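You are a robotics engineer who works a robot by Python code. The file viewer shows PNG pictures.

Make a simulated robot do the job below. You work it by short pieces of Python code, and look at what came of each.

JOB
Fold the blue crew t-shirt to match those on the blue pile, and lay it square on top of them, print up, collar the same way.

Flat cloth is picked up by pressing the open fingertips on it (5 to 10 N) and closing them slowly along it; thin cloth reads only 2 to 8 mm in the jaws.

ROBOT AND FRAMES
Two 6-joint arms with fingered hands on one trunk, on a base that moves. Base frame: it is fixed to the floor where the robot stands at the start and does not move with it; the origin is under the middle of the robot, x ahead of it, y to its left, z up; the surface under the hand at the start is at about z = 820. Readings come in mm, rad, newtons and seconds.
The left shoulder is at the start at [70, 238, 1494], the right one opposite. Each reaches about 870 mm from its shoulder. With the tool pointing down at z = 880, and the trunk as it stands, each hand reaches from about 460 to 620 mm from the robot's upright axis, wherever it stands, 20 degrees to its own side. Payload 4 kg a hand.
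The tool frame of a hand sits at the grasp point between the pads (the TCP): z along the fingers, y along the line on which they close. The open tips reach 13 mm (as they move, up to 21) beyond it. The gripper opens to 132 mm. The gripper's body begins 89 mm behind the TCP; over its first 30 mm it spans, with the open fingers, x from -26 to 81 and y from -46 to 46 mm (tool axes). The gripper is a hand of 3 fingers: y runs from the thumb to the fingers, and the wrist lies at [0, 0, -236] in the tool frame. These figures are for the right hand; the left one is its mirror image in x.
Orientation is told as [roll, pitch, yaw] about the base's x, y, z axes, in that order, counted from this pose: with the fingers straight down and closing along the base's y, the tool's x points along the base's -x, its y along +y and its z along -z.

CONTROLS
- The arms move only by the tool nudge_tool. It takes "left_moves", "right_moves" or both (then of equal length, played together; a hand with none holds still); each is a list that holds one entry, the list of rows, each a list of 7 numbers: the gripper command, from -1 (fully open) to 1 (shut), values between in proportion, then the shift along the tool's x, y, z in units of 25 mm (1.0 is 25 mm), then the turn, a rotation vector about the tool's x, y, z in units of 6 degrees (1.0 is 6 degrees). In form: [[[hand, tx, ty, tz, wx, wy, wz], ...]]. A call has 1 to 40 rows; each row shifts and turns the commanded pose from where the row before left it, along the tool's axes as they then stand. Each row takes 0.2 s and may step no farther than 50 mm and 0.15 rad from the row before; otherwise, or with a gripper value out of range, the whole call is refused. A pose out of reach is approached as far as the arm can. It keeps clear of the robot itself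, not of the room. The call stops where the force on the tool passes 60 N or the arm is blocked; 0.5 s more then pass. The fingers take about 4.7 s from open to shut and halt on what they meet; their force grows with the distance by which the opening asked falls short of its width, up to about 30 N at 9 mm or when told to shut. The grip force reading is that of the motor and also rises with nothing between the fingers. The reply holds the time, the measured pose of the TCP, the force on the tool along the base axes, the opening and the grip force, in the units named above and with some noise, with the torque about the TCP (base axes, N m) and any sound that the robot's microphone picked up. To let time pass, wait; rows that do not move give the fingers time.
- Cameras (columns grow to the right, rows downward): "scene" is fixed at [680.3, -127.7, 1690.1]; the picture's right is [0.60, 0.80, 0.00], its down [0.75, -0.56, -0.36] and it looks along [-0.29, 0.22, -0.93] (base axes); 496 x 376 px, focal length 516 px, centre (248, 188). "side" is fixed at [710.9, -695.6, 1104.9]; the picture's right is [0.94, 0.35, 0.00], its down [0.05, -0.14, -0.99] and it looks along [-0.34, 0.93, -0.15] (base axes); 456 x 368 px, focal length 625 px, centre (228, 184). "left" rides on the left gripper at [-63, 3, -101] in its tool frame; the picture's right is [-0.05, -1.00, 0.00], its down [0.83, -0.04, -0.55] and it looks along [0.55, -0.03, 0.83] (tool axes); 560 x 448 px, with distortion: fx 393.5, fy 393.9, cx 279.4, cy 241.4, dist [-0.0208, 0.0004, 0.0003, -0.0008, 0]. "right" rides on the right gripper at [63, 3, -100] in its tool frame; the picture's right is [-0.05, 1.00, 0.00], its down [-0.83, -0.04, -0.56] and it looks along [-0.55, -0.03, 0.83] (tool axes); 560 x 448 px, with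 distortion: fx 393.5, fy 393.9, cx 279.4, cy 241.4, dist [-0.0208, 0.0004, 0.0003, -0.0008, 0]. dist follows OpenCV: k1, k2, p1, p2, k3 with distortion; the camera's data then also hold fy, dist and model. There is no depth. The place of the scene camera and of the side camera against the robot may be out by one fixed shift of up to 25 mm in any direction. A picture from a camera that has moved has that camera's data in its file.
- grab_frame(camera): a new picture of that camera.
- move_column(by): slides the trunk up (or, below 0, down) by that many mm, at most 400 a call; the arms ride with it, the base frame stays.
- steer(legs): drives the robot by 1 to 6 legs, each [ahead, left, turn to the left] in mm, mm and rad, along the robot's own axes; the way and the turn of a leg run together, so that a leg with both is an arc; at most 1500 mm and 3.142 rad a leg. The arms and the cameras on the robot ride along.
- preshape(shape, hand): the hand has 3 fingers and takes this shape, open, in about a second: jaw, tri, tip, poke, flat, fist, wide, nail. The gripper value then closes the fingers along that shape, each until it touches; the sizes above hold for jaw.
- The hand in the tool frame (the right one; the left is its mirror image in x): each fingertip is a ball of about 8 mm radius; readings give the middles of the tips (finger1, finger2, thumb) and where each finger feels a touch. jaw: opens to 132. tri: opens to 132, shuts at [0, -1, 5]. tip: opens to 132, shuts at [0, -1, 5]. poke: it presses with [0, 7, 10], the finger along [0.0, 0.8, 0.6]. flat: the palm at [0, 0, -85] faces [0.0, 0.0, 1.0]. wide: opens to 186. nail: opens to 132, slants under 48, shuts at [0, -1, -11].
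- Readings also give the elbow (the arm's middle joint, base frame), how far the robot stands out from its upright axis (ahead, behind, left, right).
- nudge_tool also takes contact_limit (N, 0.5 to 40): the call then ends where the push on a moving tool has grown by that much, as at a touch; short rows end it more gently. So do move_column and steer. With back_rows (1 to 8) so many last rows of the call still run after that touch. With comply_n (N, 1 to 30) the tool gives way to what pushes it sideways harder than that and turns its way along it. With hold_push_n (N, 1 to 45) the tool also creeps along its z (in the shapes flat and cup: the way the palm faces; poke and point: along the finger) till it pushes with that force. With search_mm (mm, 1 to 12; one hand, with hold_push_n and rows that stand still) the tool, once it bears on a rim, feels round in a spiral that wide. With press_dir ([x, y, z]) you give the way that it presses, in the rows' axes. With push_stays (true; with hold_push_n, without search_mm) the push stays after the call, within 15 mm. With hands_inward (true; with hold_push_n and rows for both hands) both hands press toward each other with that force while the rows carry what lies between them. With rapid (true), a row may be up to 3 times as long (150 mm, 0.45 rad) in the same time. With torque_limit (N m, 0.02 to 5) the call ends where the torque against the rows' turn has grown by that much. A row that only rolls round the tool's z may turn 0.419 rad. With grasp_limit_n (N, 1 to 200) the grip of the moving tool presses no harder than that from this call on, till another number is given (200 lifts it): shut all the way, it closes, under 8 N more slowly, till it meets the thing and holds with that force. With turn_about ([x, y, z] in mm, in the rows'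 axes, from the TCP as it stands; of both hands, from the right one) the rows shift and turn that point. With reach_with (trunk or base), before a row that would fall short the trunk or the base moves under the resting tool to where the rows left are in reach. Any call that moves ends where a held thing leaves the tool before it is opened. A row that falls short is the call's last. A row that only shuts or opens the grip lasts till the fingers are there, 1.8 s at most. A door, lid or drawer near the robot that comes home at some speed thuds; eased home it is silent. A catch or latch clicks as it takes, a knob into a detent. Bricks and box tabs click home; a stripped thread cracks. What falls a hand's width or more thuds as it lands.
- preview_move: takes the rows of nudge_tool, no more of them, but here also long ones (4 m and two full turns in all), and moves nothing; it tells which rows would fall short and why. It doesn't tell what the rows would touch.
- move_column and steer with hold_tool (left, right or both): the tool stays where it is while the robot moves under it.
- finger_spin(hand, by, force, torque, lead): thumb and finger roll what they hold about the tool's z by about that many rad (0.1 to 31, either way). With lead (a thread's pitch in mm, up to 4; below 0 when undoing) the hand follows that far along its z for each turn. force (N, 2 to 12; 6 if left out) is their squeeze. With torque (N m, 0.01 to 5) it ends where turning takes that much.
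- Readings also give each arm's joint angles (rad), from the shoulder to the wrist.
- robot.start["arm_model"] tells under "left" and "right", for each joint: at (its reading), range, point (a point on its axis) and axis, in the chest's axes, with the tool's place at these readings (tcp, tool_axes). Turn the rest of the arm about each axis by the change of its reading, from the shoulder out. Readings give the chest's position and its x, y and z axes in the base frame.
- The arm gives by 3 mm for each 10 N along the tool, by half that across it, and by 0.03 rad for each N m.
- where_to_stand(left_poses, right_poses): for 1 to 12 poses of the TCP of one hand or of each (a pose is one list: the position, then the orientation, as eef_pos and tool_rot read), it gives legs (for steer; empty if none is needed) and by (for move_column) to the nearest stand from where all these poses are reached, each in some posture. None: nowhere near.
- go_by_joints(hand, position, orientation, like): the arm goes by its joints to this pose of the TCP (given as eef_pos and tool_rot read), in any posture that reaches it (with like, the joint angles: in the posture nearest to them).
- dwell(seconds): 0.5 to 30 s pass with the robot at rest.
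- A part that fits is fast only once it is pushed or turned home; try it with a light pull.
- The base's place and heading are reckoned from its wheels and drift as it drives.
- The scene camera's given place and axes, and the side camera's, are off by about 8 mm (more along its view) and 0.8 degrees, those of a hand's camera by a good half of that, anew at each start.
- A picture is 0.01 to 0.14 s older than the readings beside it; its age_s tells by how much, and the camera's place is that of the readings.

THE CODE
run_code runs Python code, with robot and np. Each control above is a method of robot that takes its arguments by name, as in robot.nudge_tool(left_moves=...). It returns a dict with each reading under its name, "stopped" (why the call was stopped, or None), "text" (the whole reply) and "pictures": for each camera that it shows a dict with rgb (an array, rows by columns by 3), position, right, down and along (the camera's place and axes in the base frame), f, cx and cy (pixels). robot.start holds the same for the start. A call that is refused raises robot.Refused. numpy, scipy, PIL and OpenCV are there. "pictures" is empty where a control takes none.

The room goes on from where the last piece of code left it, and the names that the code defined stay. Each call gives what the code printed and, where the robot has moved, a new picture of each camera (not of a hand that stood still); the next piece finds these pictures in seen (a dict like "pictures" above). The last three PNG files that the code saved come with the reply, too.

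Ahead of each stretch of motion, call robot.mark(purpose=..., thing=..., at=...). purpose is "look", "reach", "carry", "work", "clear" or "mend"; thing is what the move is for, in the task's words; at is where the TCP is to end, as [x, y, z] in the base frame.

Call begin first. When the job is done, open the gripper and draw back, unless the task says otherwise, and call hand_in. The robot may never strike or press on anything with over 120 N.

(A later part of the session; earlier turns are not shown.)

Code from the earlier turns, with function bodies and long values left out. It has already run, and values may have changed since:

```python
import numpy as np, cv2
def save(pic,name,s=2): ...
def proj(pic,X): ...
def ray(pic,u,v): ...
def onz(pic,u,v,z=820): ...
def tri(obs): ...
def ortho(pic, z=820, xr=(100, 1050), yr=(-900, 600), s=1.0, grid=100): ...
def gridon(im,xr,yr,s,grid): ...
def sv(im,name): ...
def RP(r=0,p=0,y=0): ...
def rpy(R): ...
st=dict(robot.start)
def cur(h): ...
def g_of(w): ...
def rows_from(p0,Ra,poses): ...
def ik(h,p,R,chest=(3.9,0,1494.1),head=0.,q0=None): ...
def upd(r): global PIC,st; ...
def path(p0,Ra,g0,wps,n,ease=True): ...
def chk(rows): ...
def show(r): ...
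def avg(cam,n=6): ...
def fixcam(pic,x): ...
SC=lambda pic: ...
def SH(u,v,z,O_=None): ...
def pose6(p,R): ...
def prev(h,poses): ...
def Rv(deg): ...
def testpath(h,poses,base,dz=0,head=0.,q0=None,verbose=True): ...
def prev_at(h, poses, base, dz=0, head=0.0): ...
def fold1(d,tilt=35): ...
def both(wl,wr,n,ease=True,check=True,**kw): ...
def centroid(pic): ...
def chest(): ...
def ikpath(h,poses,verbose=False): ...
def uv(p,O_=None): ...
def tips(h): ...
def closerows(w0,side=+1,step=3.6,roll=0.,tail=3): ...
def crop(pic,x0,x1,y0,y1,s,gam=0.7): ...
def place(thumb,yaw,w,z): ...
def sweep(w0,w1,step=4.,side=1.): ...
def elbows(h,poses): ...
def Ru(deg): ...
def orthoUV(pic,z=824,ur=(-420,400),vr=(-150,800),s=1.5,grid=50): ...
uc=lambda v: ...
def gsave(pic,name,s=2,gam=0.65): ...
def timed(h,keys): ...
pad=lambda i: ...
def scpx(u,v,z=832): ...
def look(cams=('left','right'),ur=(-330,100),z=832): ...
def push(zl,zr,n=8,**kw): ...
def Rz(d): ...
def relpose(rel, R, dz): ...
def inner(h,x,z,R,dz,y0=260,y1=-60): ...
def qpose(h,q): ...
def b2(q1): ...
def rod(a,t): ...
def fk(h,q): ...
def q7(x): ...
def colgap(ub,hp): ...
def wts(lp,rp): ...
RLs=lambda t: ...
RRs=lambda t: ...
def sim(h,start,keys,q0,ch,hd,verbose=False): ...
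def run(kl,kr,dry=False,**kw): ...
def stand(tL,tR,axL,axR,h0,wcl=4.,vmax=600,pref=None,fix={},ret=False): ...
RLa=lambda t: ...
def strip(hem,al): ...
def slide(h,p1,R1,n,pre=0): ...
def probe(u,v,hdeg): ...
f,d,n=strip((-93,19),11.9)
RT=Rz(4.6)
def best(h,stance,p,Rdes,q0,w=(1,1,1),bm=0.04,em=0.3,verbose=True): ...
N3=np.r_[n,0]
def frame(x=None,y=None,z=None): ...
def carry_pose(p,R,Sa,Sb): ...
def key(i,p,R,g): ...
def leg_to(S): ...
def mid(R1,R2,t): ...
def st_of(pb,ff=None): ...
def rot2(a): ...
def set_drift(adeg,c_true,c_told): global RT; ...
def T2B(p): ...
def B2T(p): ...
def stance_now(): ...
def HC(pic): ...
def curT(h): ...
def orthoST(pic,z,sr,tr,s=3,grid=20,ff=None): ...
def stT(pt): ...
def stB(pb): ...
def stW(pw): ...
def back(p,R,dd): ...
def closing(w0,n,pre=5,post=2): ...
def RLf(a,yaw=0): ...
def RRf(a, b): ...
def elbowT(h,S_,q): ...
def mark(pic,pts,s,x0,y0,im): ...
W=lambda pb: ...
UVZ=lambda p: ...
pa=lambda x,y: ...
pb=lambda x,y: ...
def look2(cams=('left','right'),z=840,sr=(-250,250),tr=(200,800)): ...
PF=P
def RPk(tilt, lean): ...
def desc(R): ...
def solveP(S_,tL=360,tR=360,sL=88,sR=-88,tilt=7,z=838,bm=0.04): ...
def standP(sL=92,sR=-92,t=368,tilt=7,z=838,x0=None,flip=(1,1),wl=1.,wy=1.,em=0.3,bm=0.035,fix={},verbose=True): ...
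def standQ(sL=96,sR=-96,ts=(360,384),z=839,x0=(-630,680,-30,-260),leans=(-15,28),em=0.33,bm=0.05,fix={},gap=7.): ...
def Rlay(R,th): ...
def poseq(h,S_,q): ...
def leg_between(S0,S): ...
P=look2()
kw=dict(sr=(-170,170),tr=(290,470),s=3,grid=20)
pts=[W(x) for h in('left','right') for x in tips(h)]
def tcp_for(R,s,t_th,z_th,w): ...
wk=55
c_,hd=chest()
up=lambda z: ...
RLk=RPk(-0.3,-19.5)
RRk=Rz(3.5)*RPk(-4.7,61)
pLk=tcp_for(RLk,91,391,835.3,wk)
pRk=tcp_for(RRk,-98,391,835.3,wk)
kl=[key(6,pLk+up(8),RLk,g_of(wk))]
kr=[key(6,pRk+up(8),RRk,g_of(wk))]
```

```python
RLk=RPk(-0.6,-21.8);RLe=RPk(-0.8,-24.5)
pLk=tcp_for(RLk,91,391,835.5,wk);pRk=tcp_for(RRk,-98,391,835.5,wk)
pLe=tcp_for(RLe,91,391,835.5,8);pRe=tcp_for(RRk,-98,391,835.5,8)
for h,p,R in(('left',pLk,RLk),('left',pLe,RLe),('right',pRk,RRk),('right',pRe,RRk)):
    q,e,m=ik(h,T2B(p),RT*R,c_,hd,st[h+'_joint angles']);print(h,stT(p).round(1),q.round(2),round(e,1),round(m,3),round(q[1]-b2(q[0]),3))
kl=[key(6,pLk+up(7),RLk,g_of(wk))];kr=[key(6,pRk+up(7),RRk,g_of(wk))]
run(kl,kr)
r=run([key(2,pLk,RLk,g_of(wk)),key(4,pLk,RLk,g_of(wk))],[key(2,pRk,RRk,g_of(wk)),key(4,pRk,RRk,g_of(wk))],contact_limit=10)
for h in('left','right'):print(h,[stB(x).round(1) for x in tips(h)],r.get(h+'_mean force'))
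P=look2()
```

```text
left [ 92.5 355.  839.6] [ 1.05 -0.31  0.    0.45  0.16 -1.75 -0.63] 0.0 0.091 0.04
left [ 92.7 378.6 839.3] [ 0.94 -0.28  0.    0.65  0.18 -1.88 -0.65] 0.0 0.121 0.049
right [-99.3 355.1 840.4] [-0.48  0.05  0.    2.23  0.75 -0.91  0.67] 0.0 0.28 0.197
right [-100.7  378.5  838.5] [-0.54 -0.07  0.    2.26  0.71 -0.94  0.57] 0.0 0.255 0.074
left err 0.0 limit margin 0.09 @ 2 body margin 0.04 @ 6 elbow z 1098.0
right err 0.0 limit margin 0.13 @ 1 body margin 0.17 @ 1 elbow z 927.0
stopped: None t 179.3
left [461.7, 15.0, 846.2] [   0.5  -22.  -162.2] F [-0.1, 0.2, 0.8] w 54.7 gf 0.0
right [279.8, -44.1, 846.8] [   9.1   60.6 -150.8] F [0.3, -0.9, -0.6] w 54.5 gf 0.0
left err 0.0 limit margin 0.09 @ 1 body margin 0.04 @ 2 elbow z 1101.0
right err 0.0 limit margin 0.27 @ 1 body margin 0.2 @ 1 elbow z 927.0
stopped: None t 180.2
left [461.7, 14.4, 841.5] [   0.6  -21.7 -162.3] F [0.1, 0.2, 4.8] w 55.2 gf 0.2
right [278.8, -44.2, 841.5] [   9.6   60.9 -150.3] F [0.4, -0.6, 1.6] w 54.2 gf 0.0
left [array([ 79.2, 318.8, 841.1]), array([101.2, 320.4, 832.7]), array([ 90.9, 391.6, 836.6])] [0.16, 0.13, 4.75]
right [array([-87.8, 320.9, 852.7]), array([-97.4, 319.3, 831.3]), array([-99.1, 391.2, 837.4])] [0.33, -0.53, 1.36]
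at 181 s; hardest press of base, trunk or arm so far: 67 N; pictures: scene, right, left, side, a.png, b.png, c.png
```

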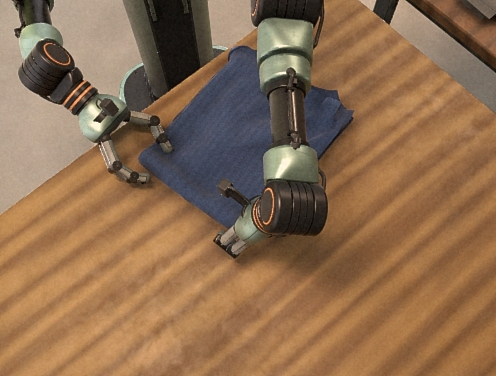

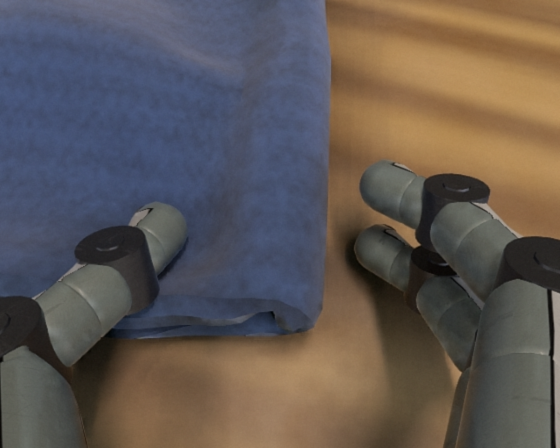

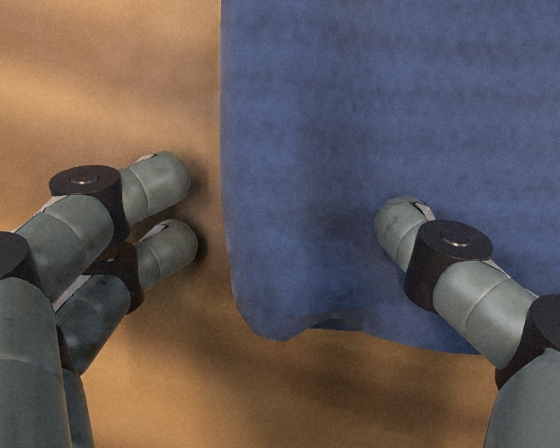

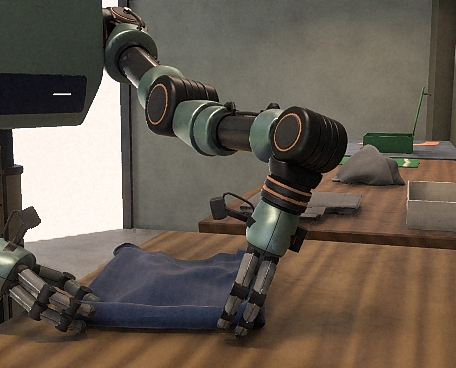

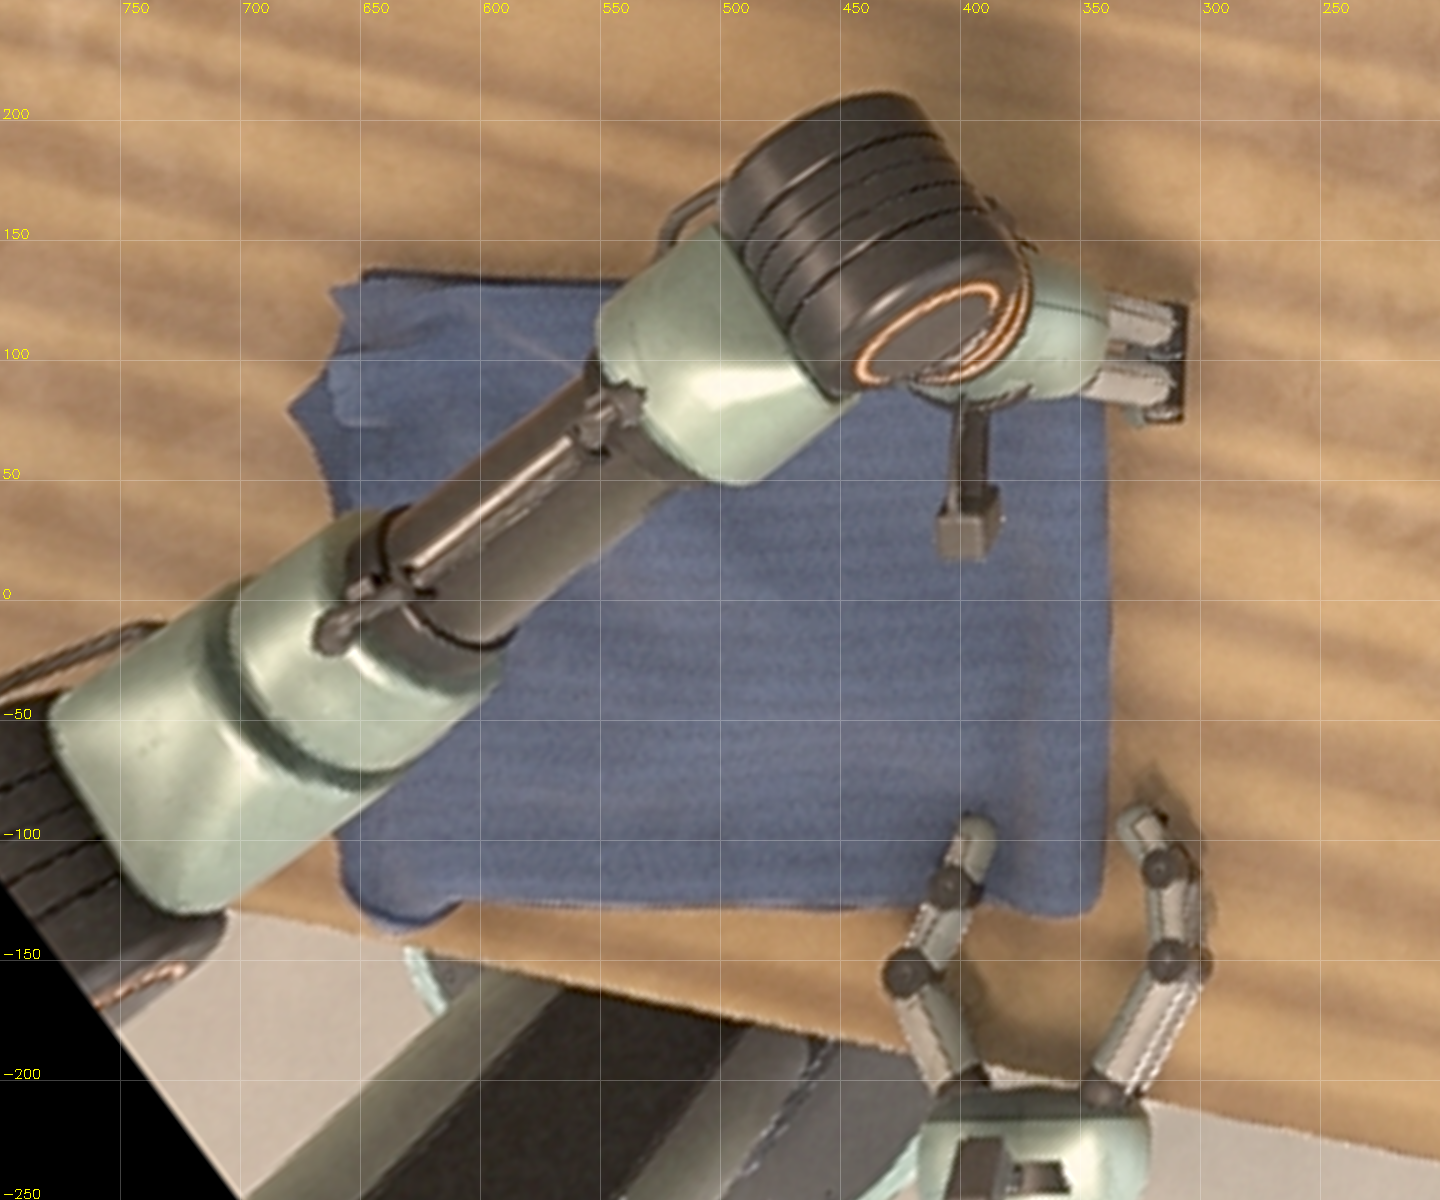

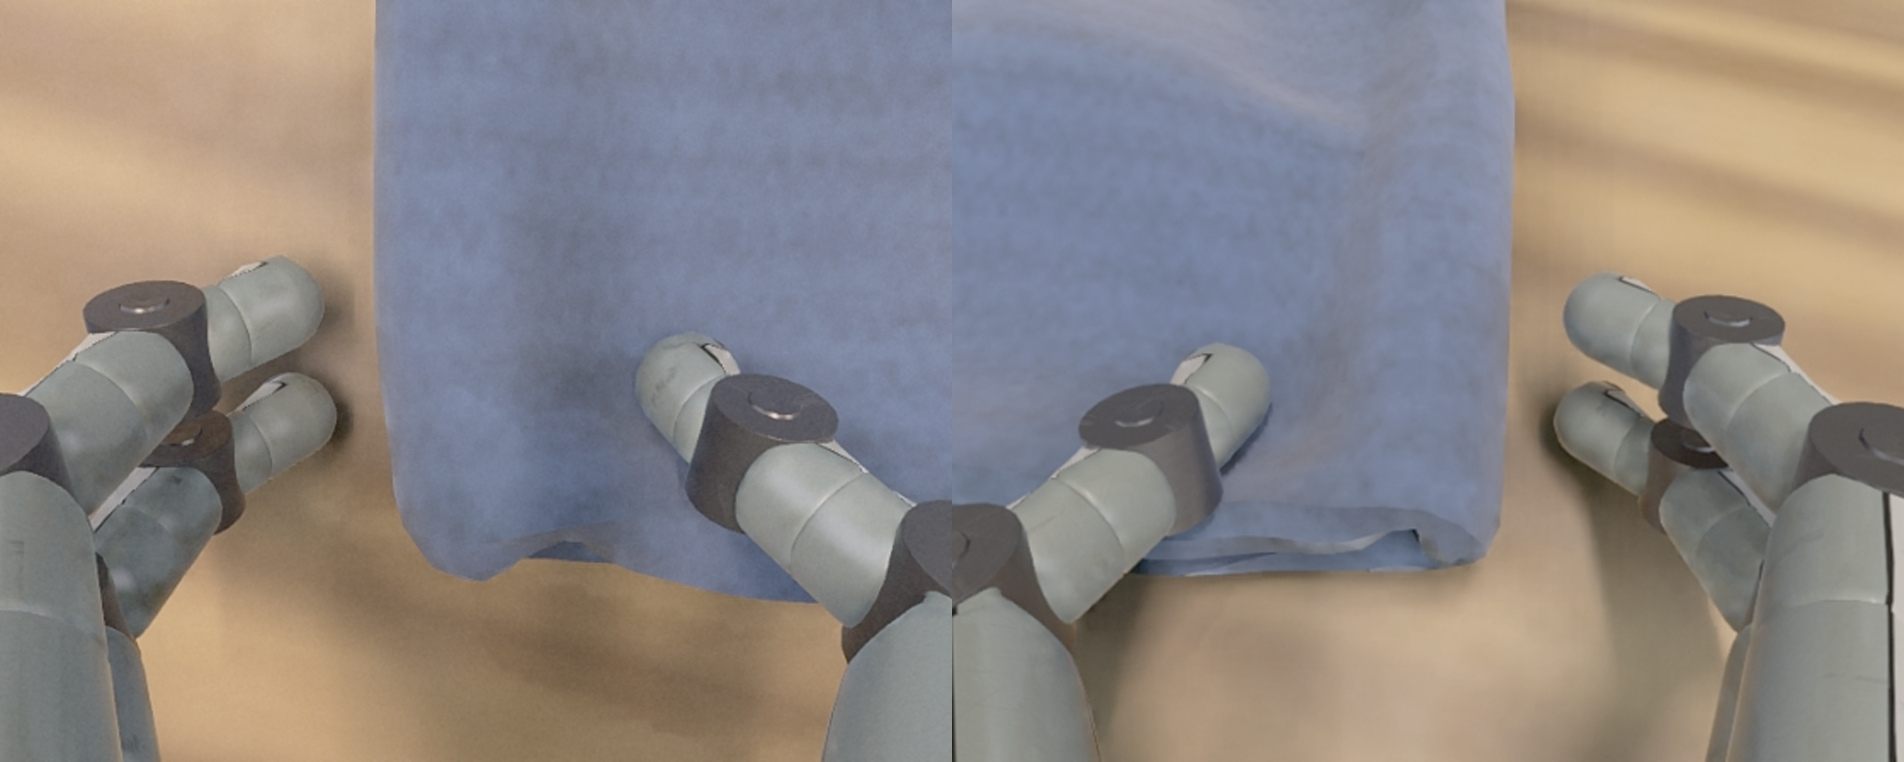

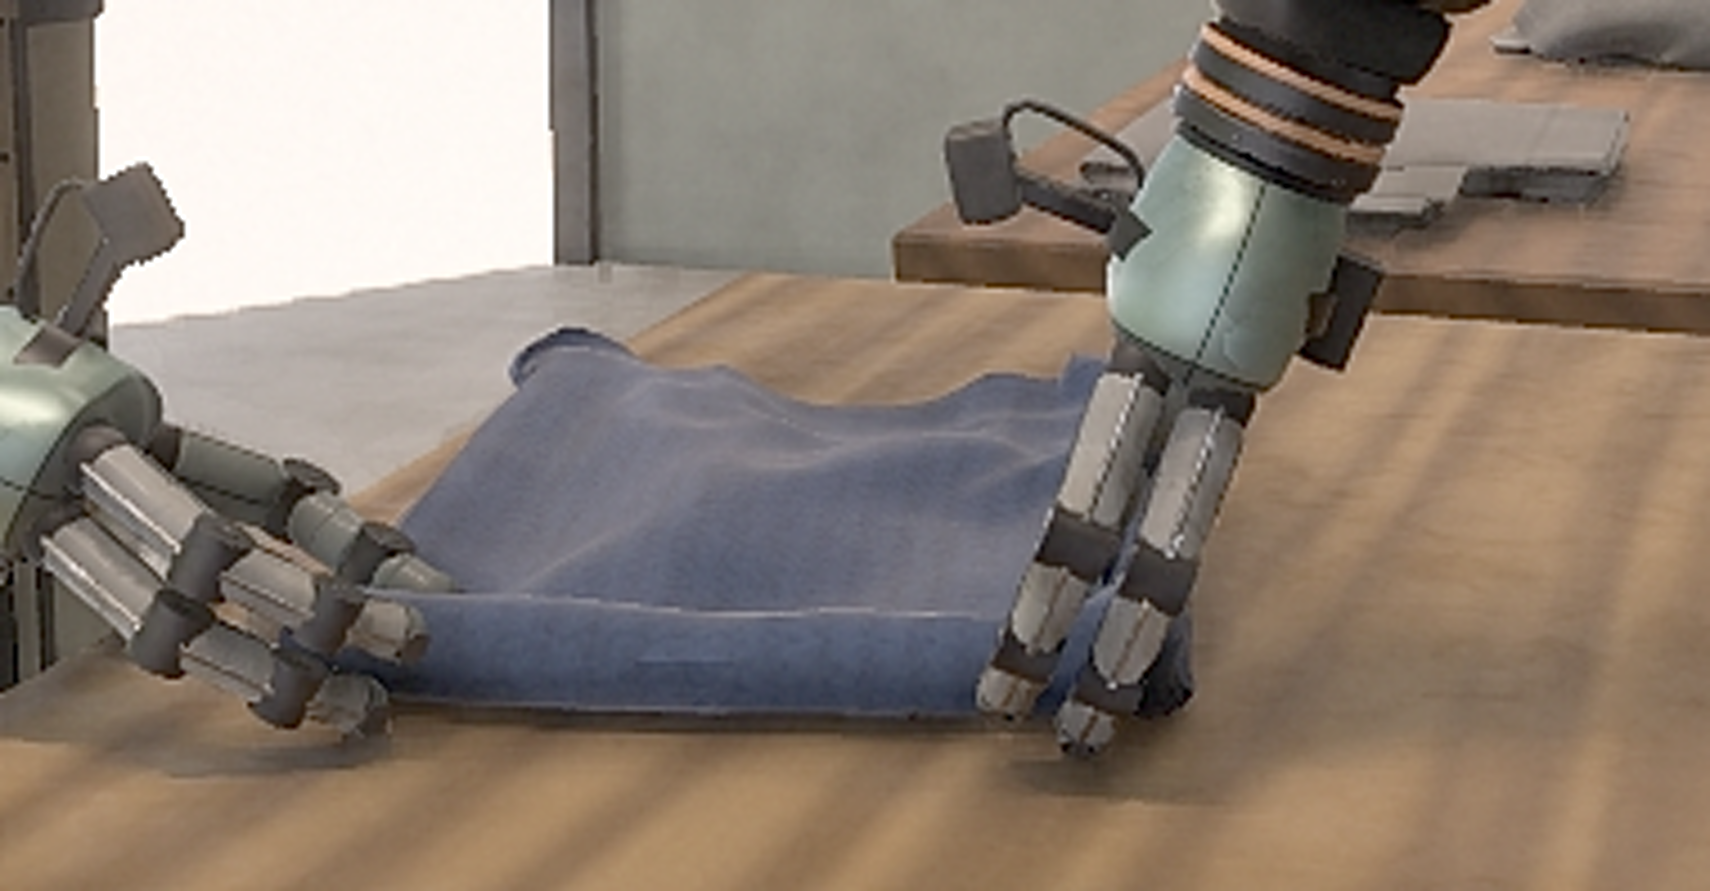

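```python
robot.mark(purpose='work',thing='pinch the fold end of the blue t-shirt',at=[float(a) for a in T2B(pLe)])
pL0,RL0=curT('left');pR0,RR0=curT('right')
dL=tcp_for(RLe,91,391,835.5,14)-pLk;dR=tcp_for(RRk,-98,391,835.5,14)-pRk+up(0.6)
RL1=RLe*RLk.inv()*RL0
kl=[key(11,pL0+dL,RL1,g_of(14)),key(13,pL0+dL,RL1,1),key(16,pL0+dL,RL1,1)]
kr=[key(11,pR0+dR,RR0,g_of(14)),key(13,pR0+dR,RR0,1),key(16,pR0+dR,RR0,1)]
# even steps for the sweep
kl=[key(i,pL0+dL*i/11,mid(RL0,RL1,i/11),g_of(55-41*i/11)) for i in range(1,12)]+kl[1:]
kr=[key(i,pR0+dR*i/11,RR0,g_of(55-41*i/11)) for i in range(1,12)]+kr[1:]
r=run(kl,kr)
for h in('left','right'):print(h,[stB(x).round(1) for x in tips(h)],r.get(h+'_mean force'))
P=look2()
```

```text
left err 0.0 limit margin 0.09 @ 1 body margin 0.04 @ 1 elbow z 1075.0
right err 0.0 limit margin 0.25 @ 11 body margin 0.09 @ 11 elbow z 928.0
stopped: None t 184.5
left [455.1, 34.2, 840.2] [   1.3  -24.3 -162.6] F [0.1, -0.9, 2.7] w 12.7 gf 30.0
right [271.4, -25.2, 839.2] [  10.1   60.8 -149.9] F [1.1, -1.3, 1.8] w 13.7 gf 29.5
right_touch: [-, [-16.1, 10.5, 13.0], -]
left [array([ 80.1, 364. , 841.9]), array([101.6, 364.7, 831.3]), array([ 91.6, 384.6, 838.7])] [0.04, -0.96, 2.82]
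right [array([-91.9, 364.8, 849.6]), array([-102.4,  362.9,  828. ]), array([-100.8,  384.2,  837.5])] [1.07, -1.36, 1.78]
at 185 s; hardest press of base, trunk or arm so far: 67 N; pictures: scene, right, left, side, a.png, b.png, c.png
```

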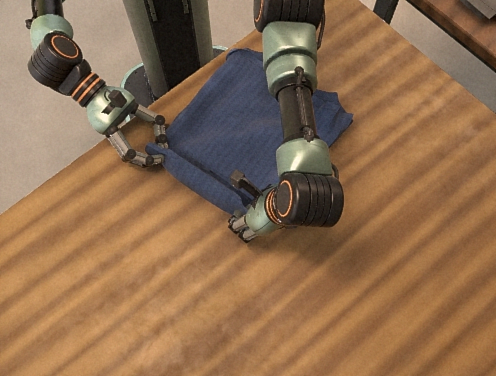

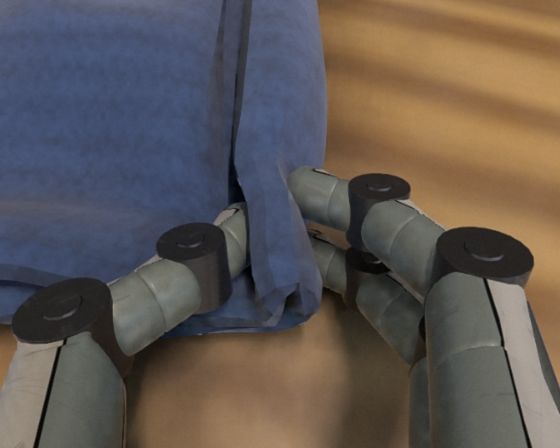

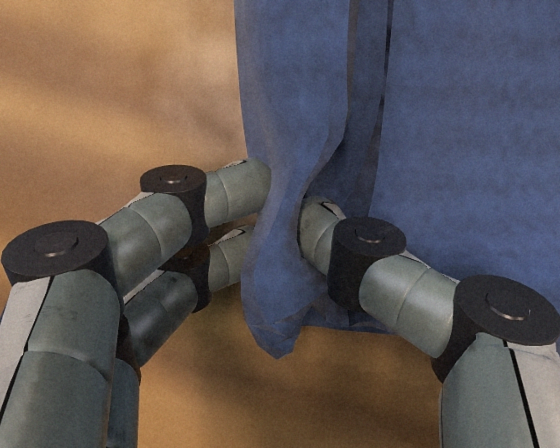

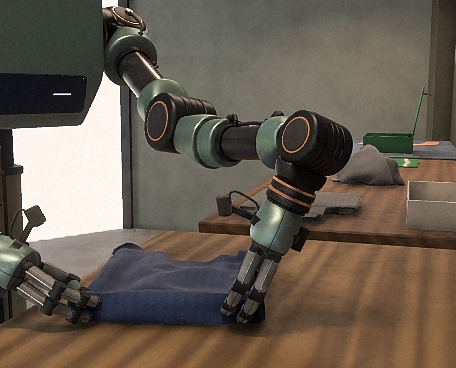

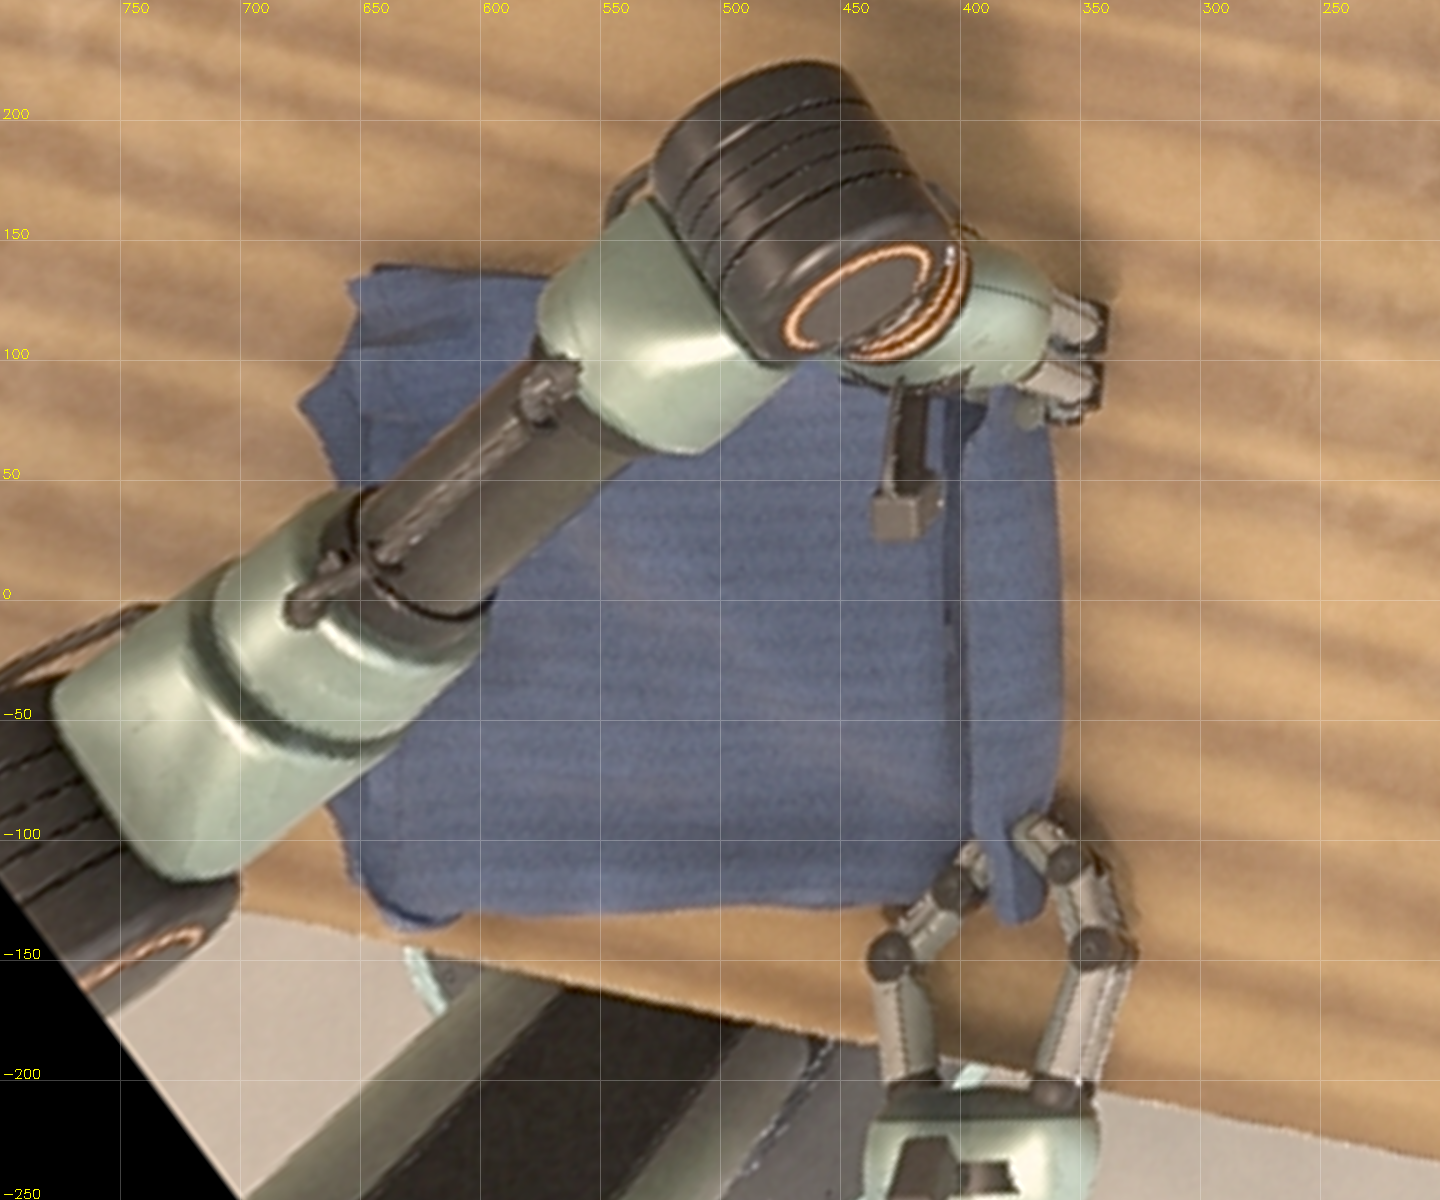

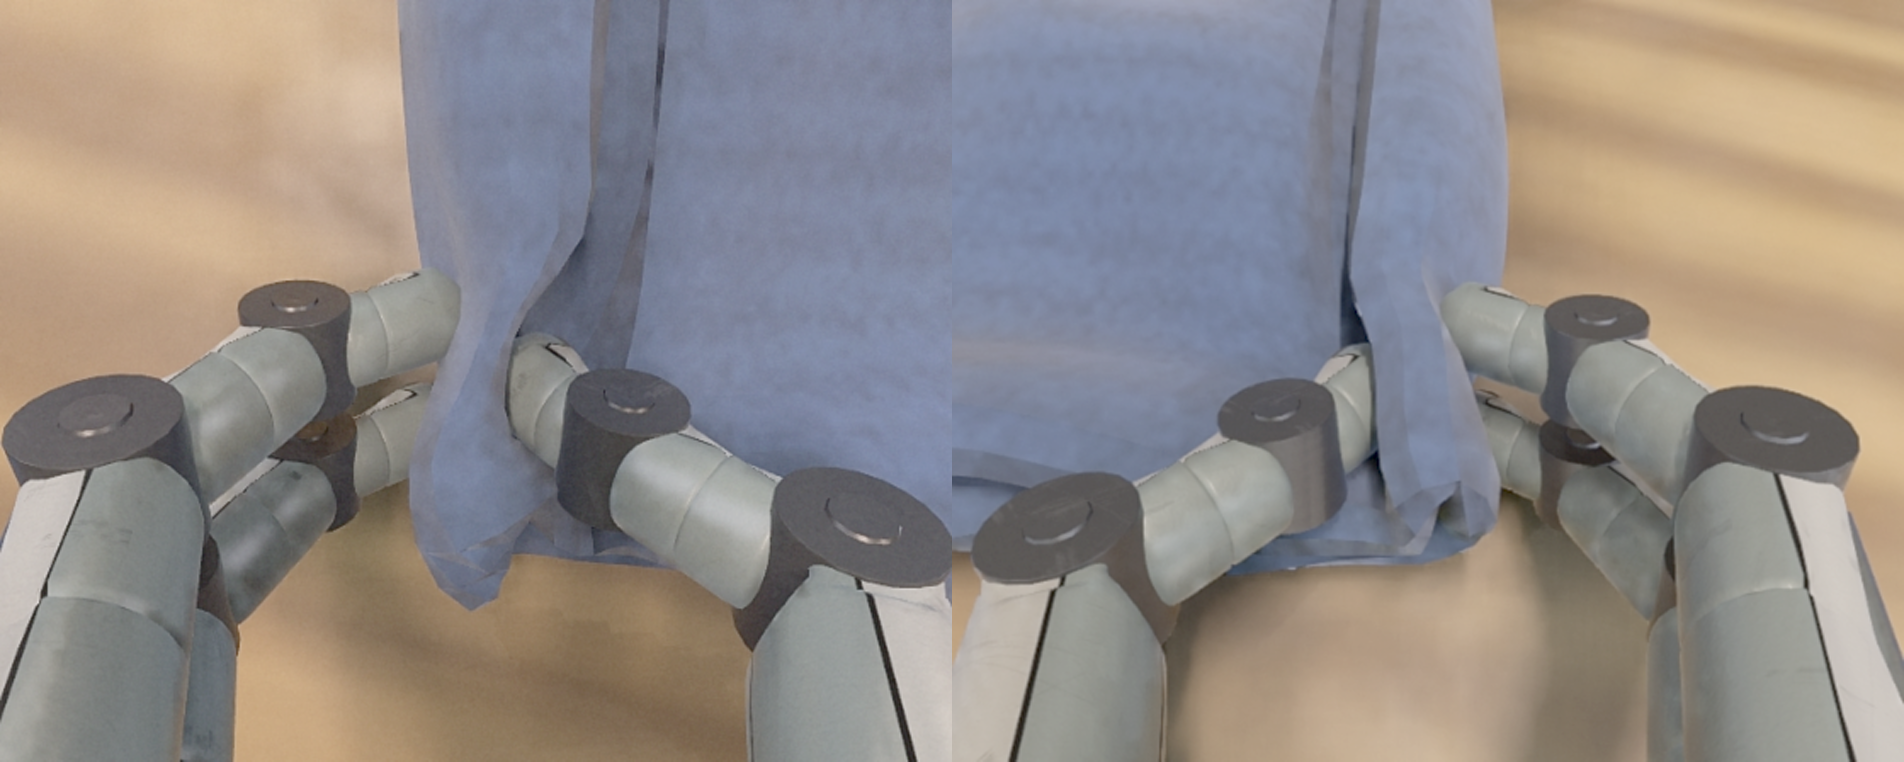

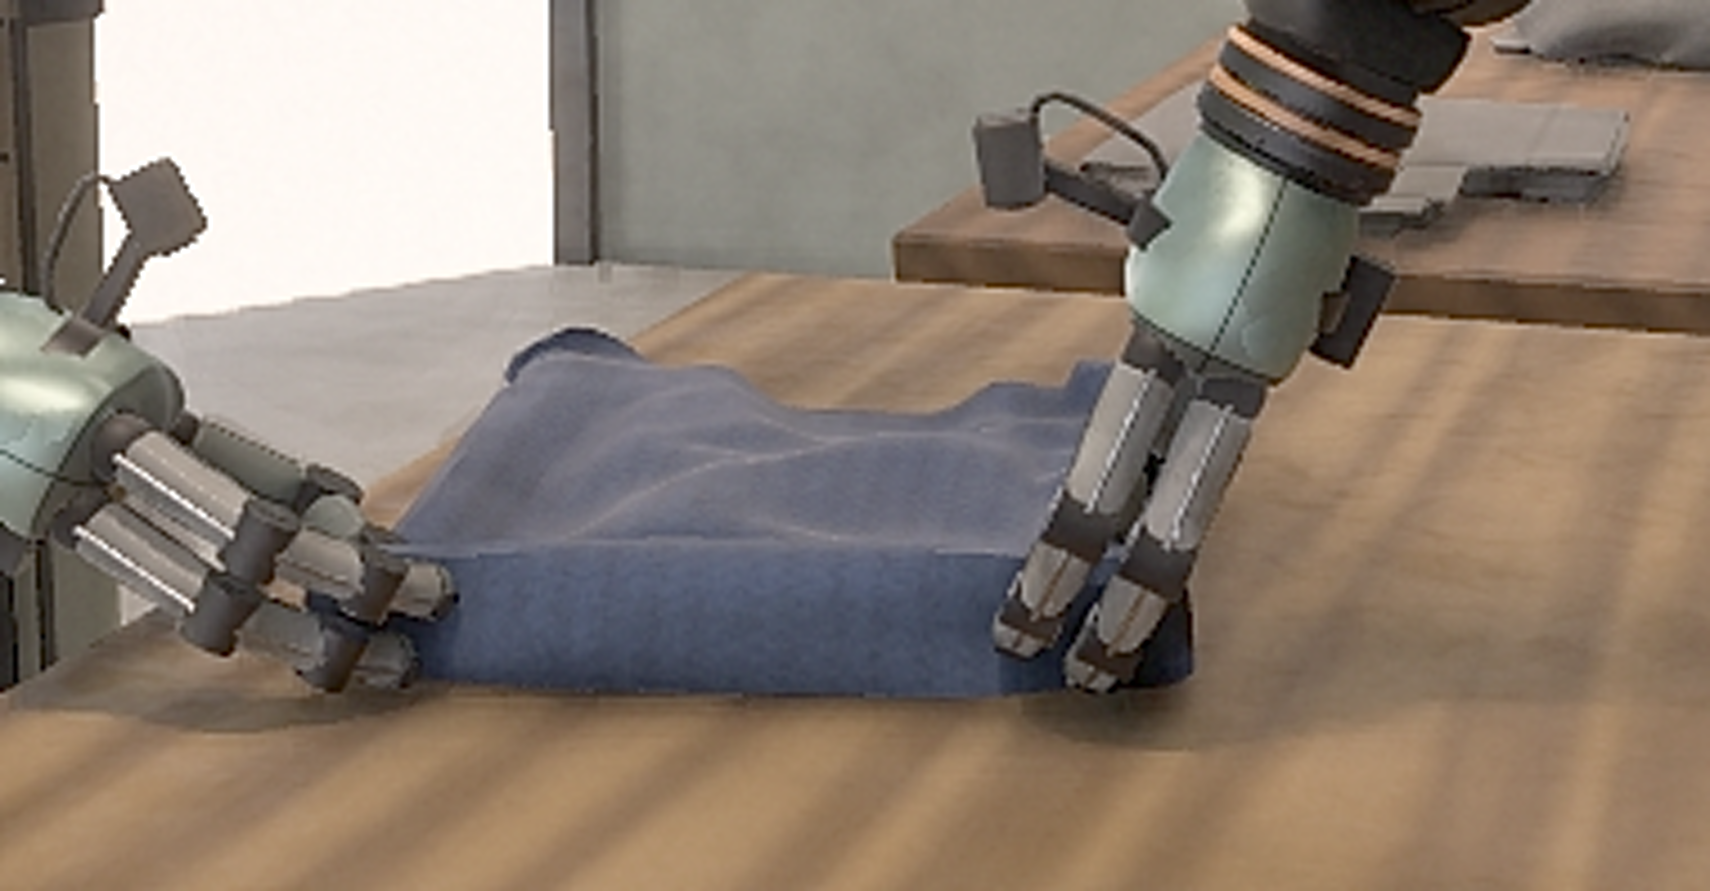

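```python
robot.mark(purpose='carry',thing='folded blue t-shirt to the blue pile',at=[float(a) for a in SH(-25,-166,885)])
r=upd(robot.move_column(by=90));show(r)
P=look2()
```

```text
stopped: None t 186.2
left [455.7, 34.8, 928.4] [   1.2  -24.3 -162.6] F [-0.4, 0.4, -0.1] w 12.5 gf 30.2
right [271.6, -25.2, 928.2] [   9.9   60.7 -150.1] F [0.5, -0.4, -1.6] w 12.0 gf 29.7
at 187 s; hardest press of base, trunk or arm so far: 67 N; pictures: scene, right, left, side, a.png, b.png, c.png
```

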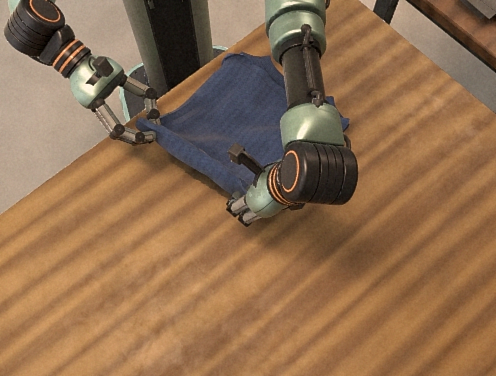

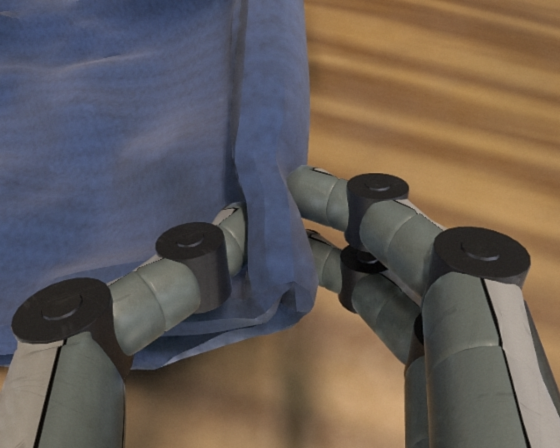

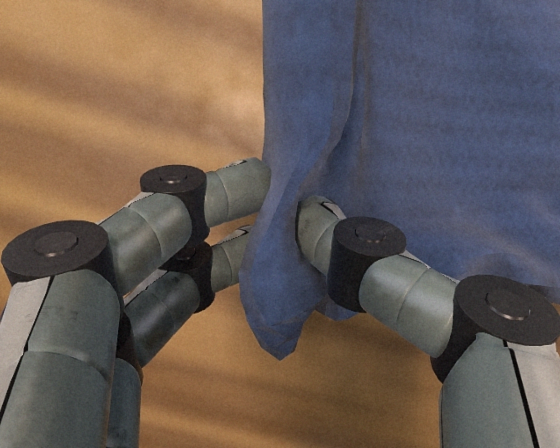

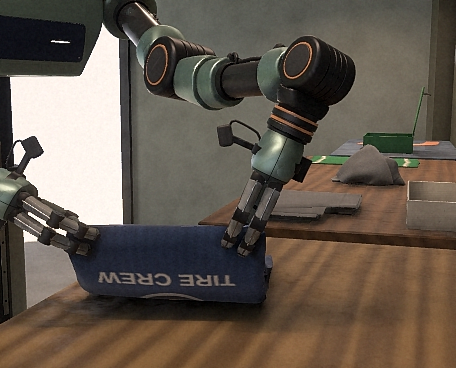

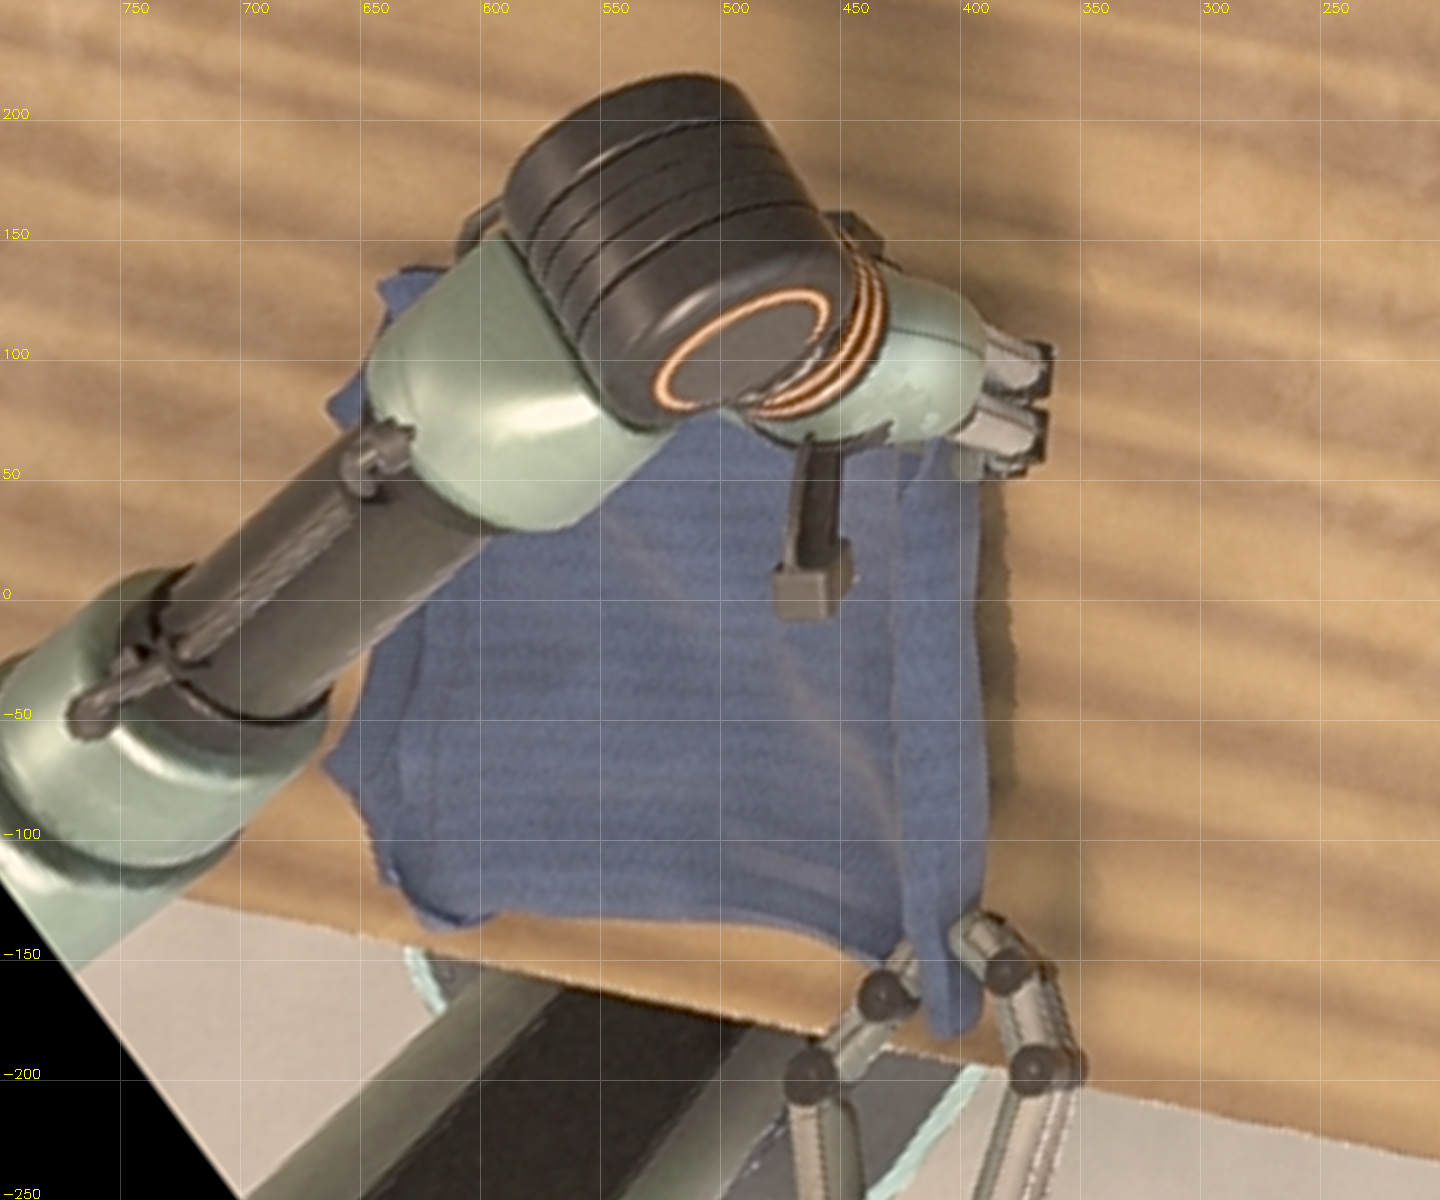

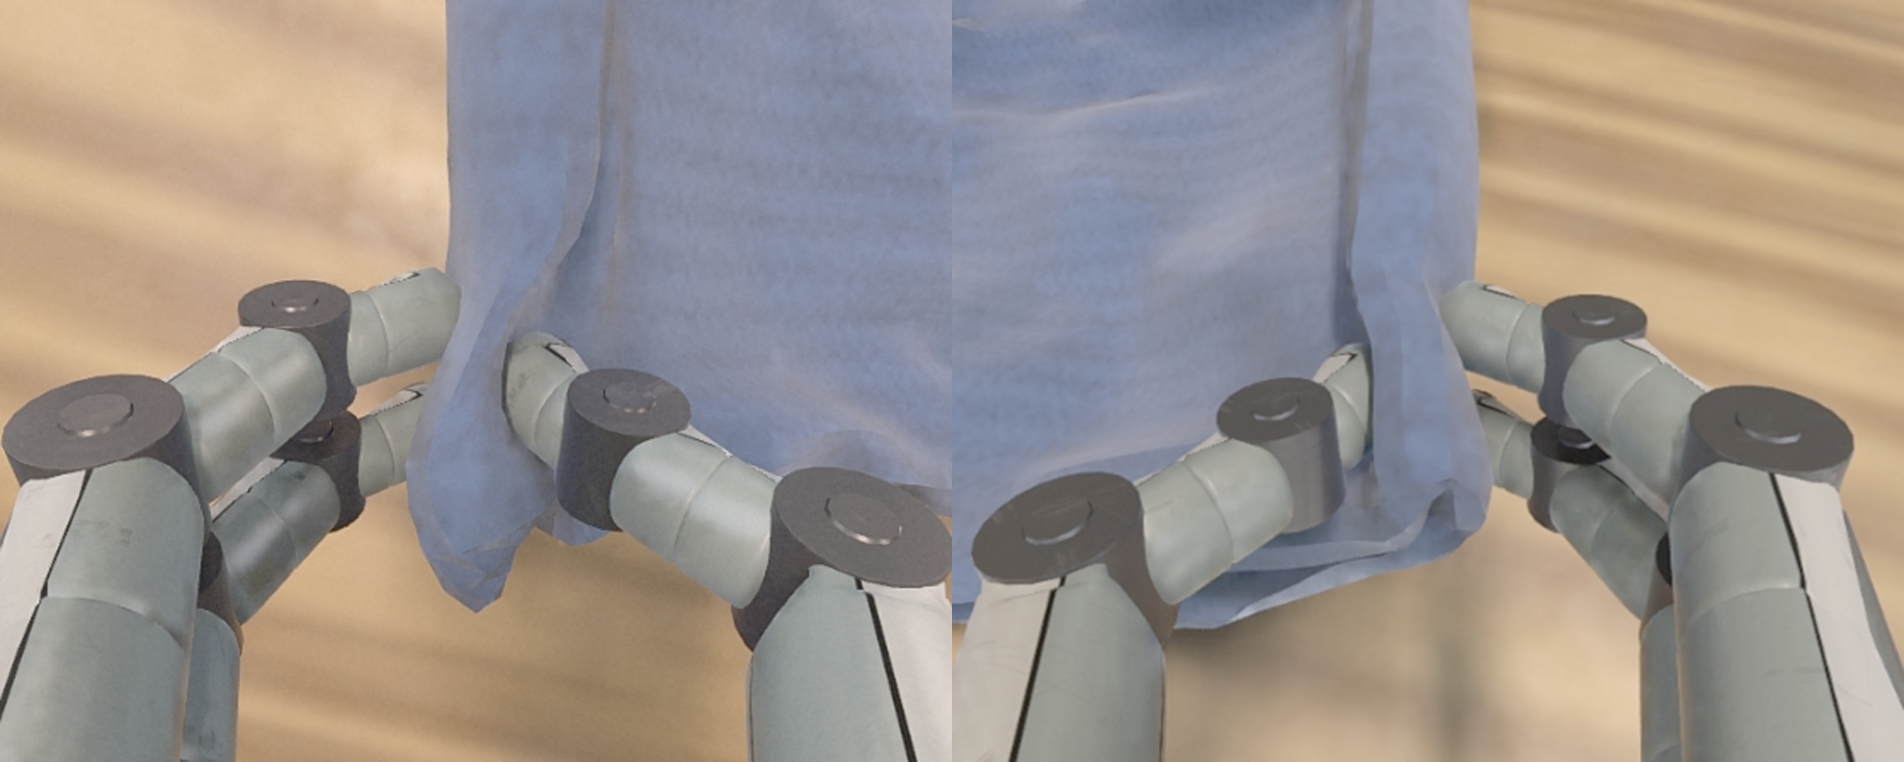

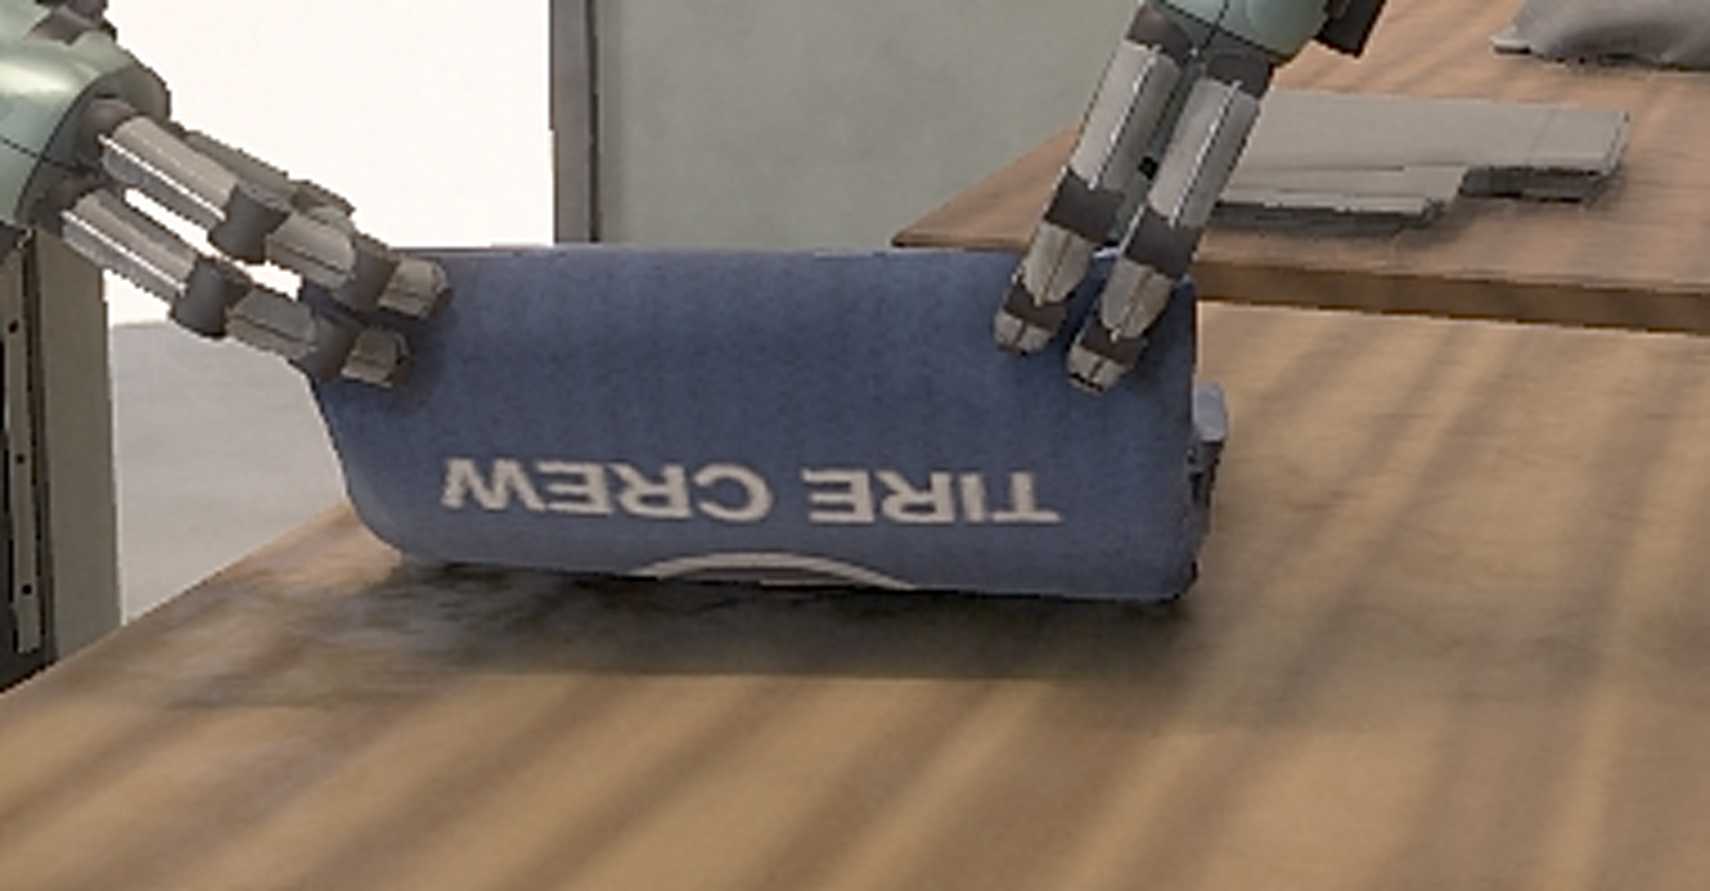

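```python
PL1=P
print(st['trunk travel left (down, up)'])
r=upd(robot.move_column(by=175));show(r)
print(stance_now(),st['trunk travel left (down, up)'])
P=look2()
sv(crop(P['side'],0,380,40,340,4,.65),'c.png');sv(crop(P['scene'],0,400,0,260,4,.65),'a.png')
```

```text
[-760.0, 180.0]
stopped: None t 189.2
left [455.1, 34.7, 1103.4] [   1.2  -24.3 -162.6] F [-0.3, -0.1, -0.4] w 12.5 gf 30.0
right [272.0, -25.3, 1102.9] [   9.9   60.8 -150. ] F [0.6, -0.7, -1.7] w 12.0 gf 29.7
(-598.1644673951951, 631.3881856140182, -24.735719900777916, -5.400000000000091) [-935.0, 5.0]
at 190 s; hardest press of base, trunk or arm so far: 67 N; pictures: scene, right, left, side, b.png, c.png, a.png
```

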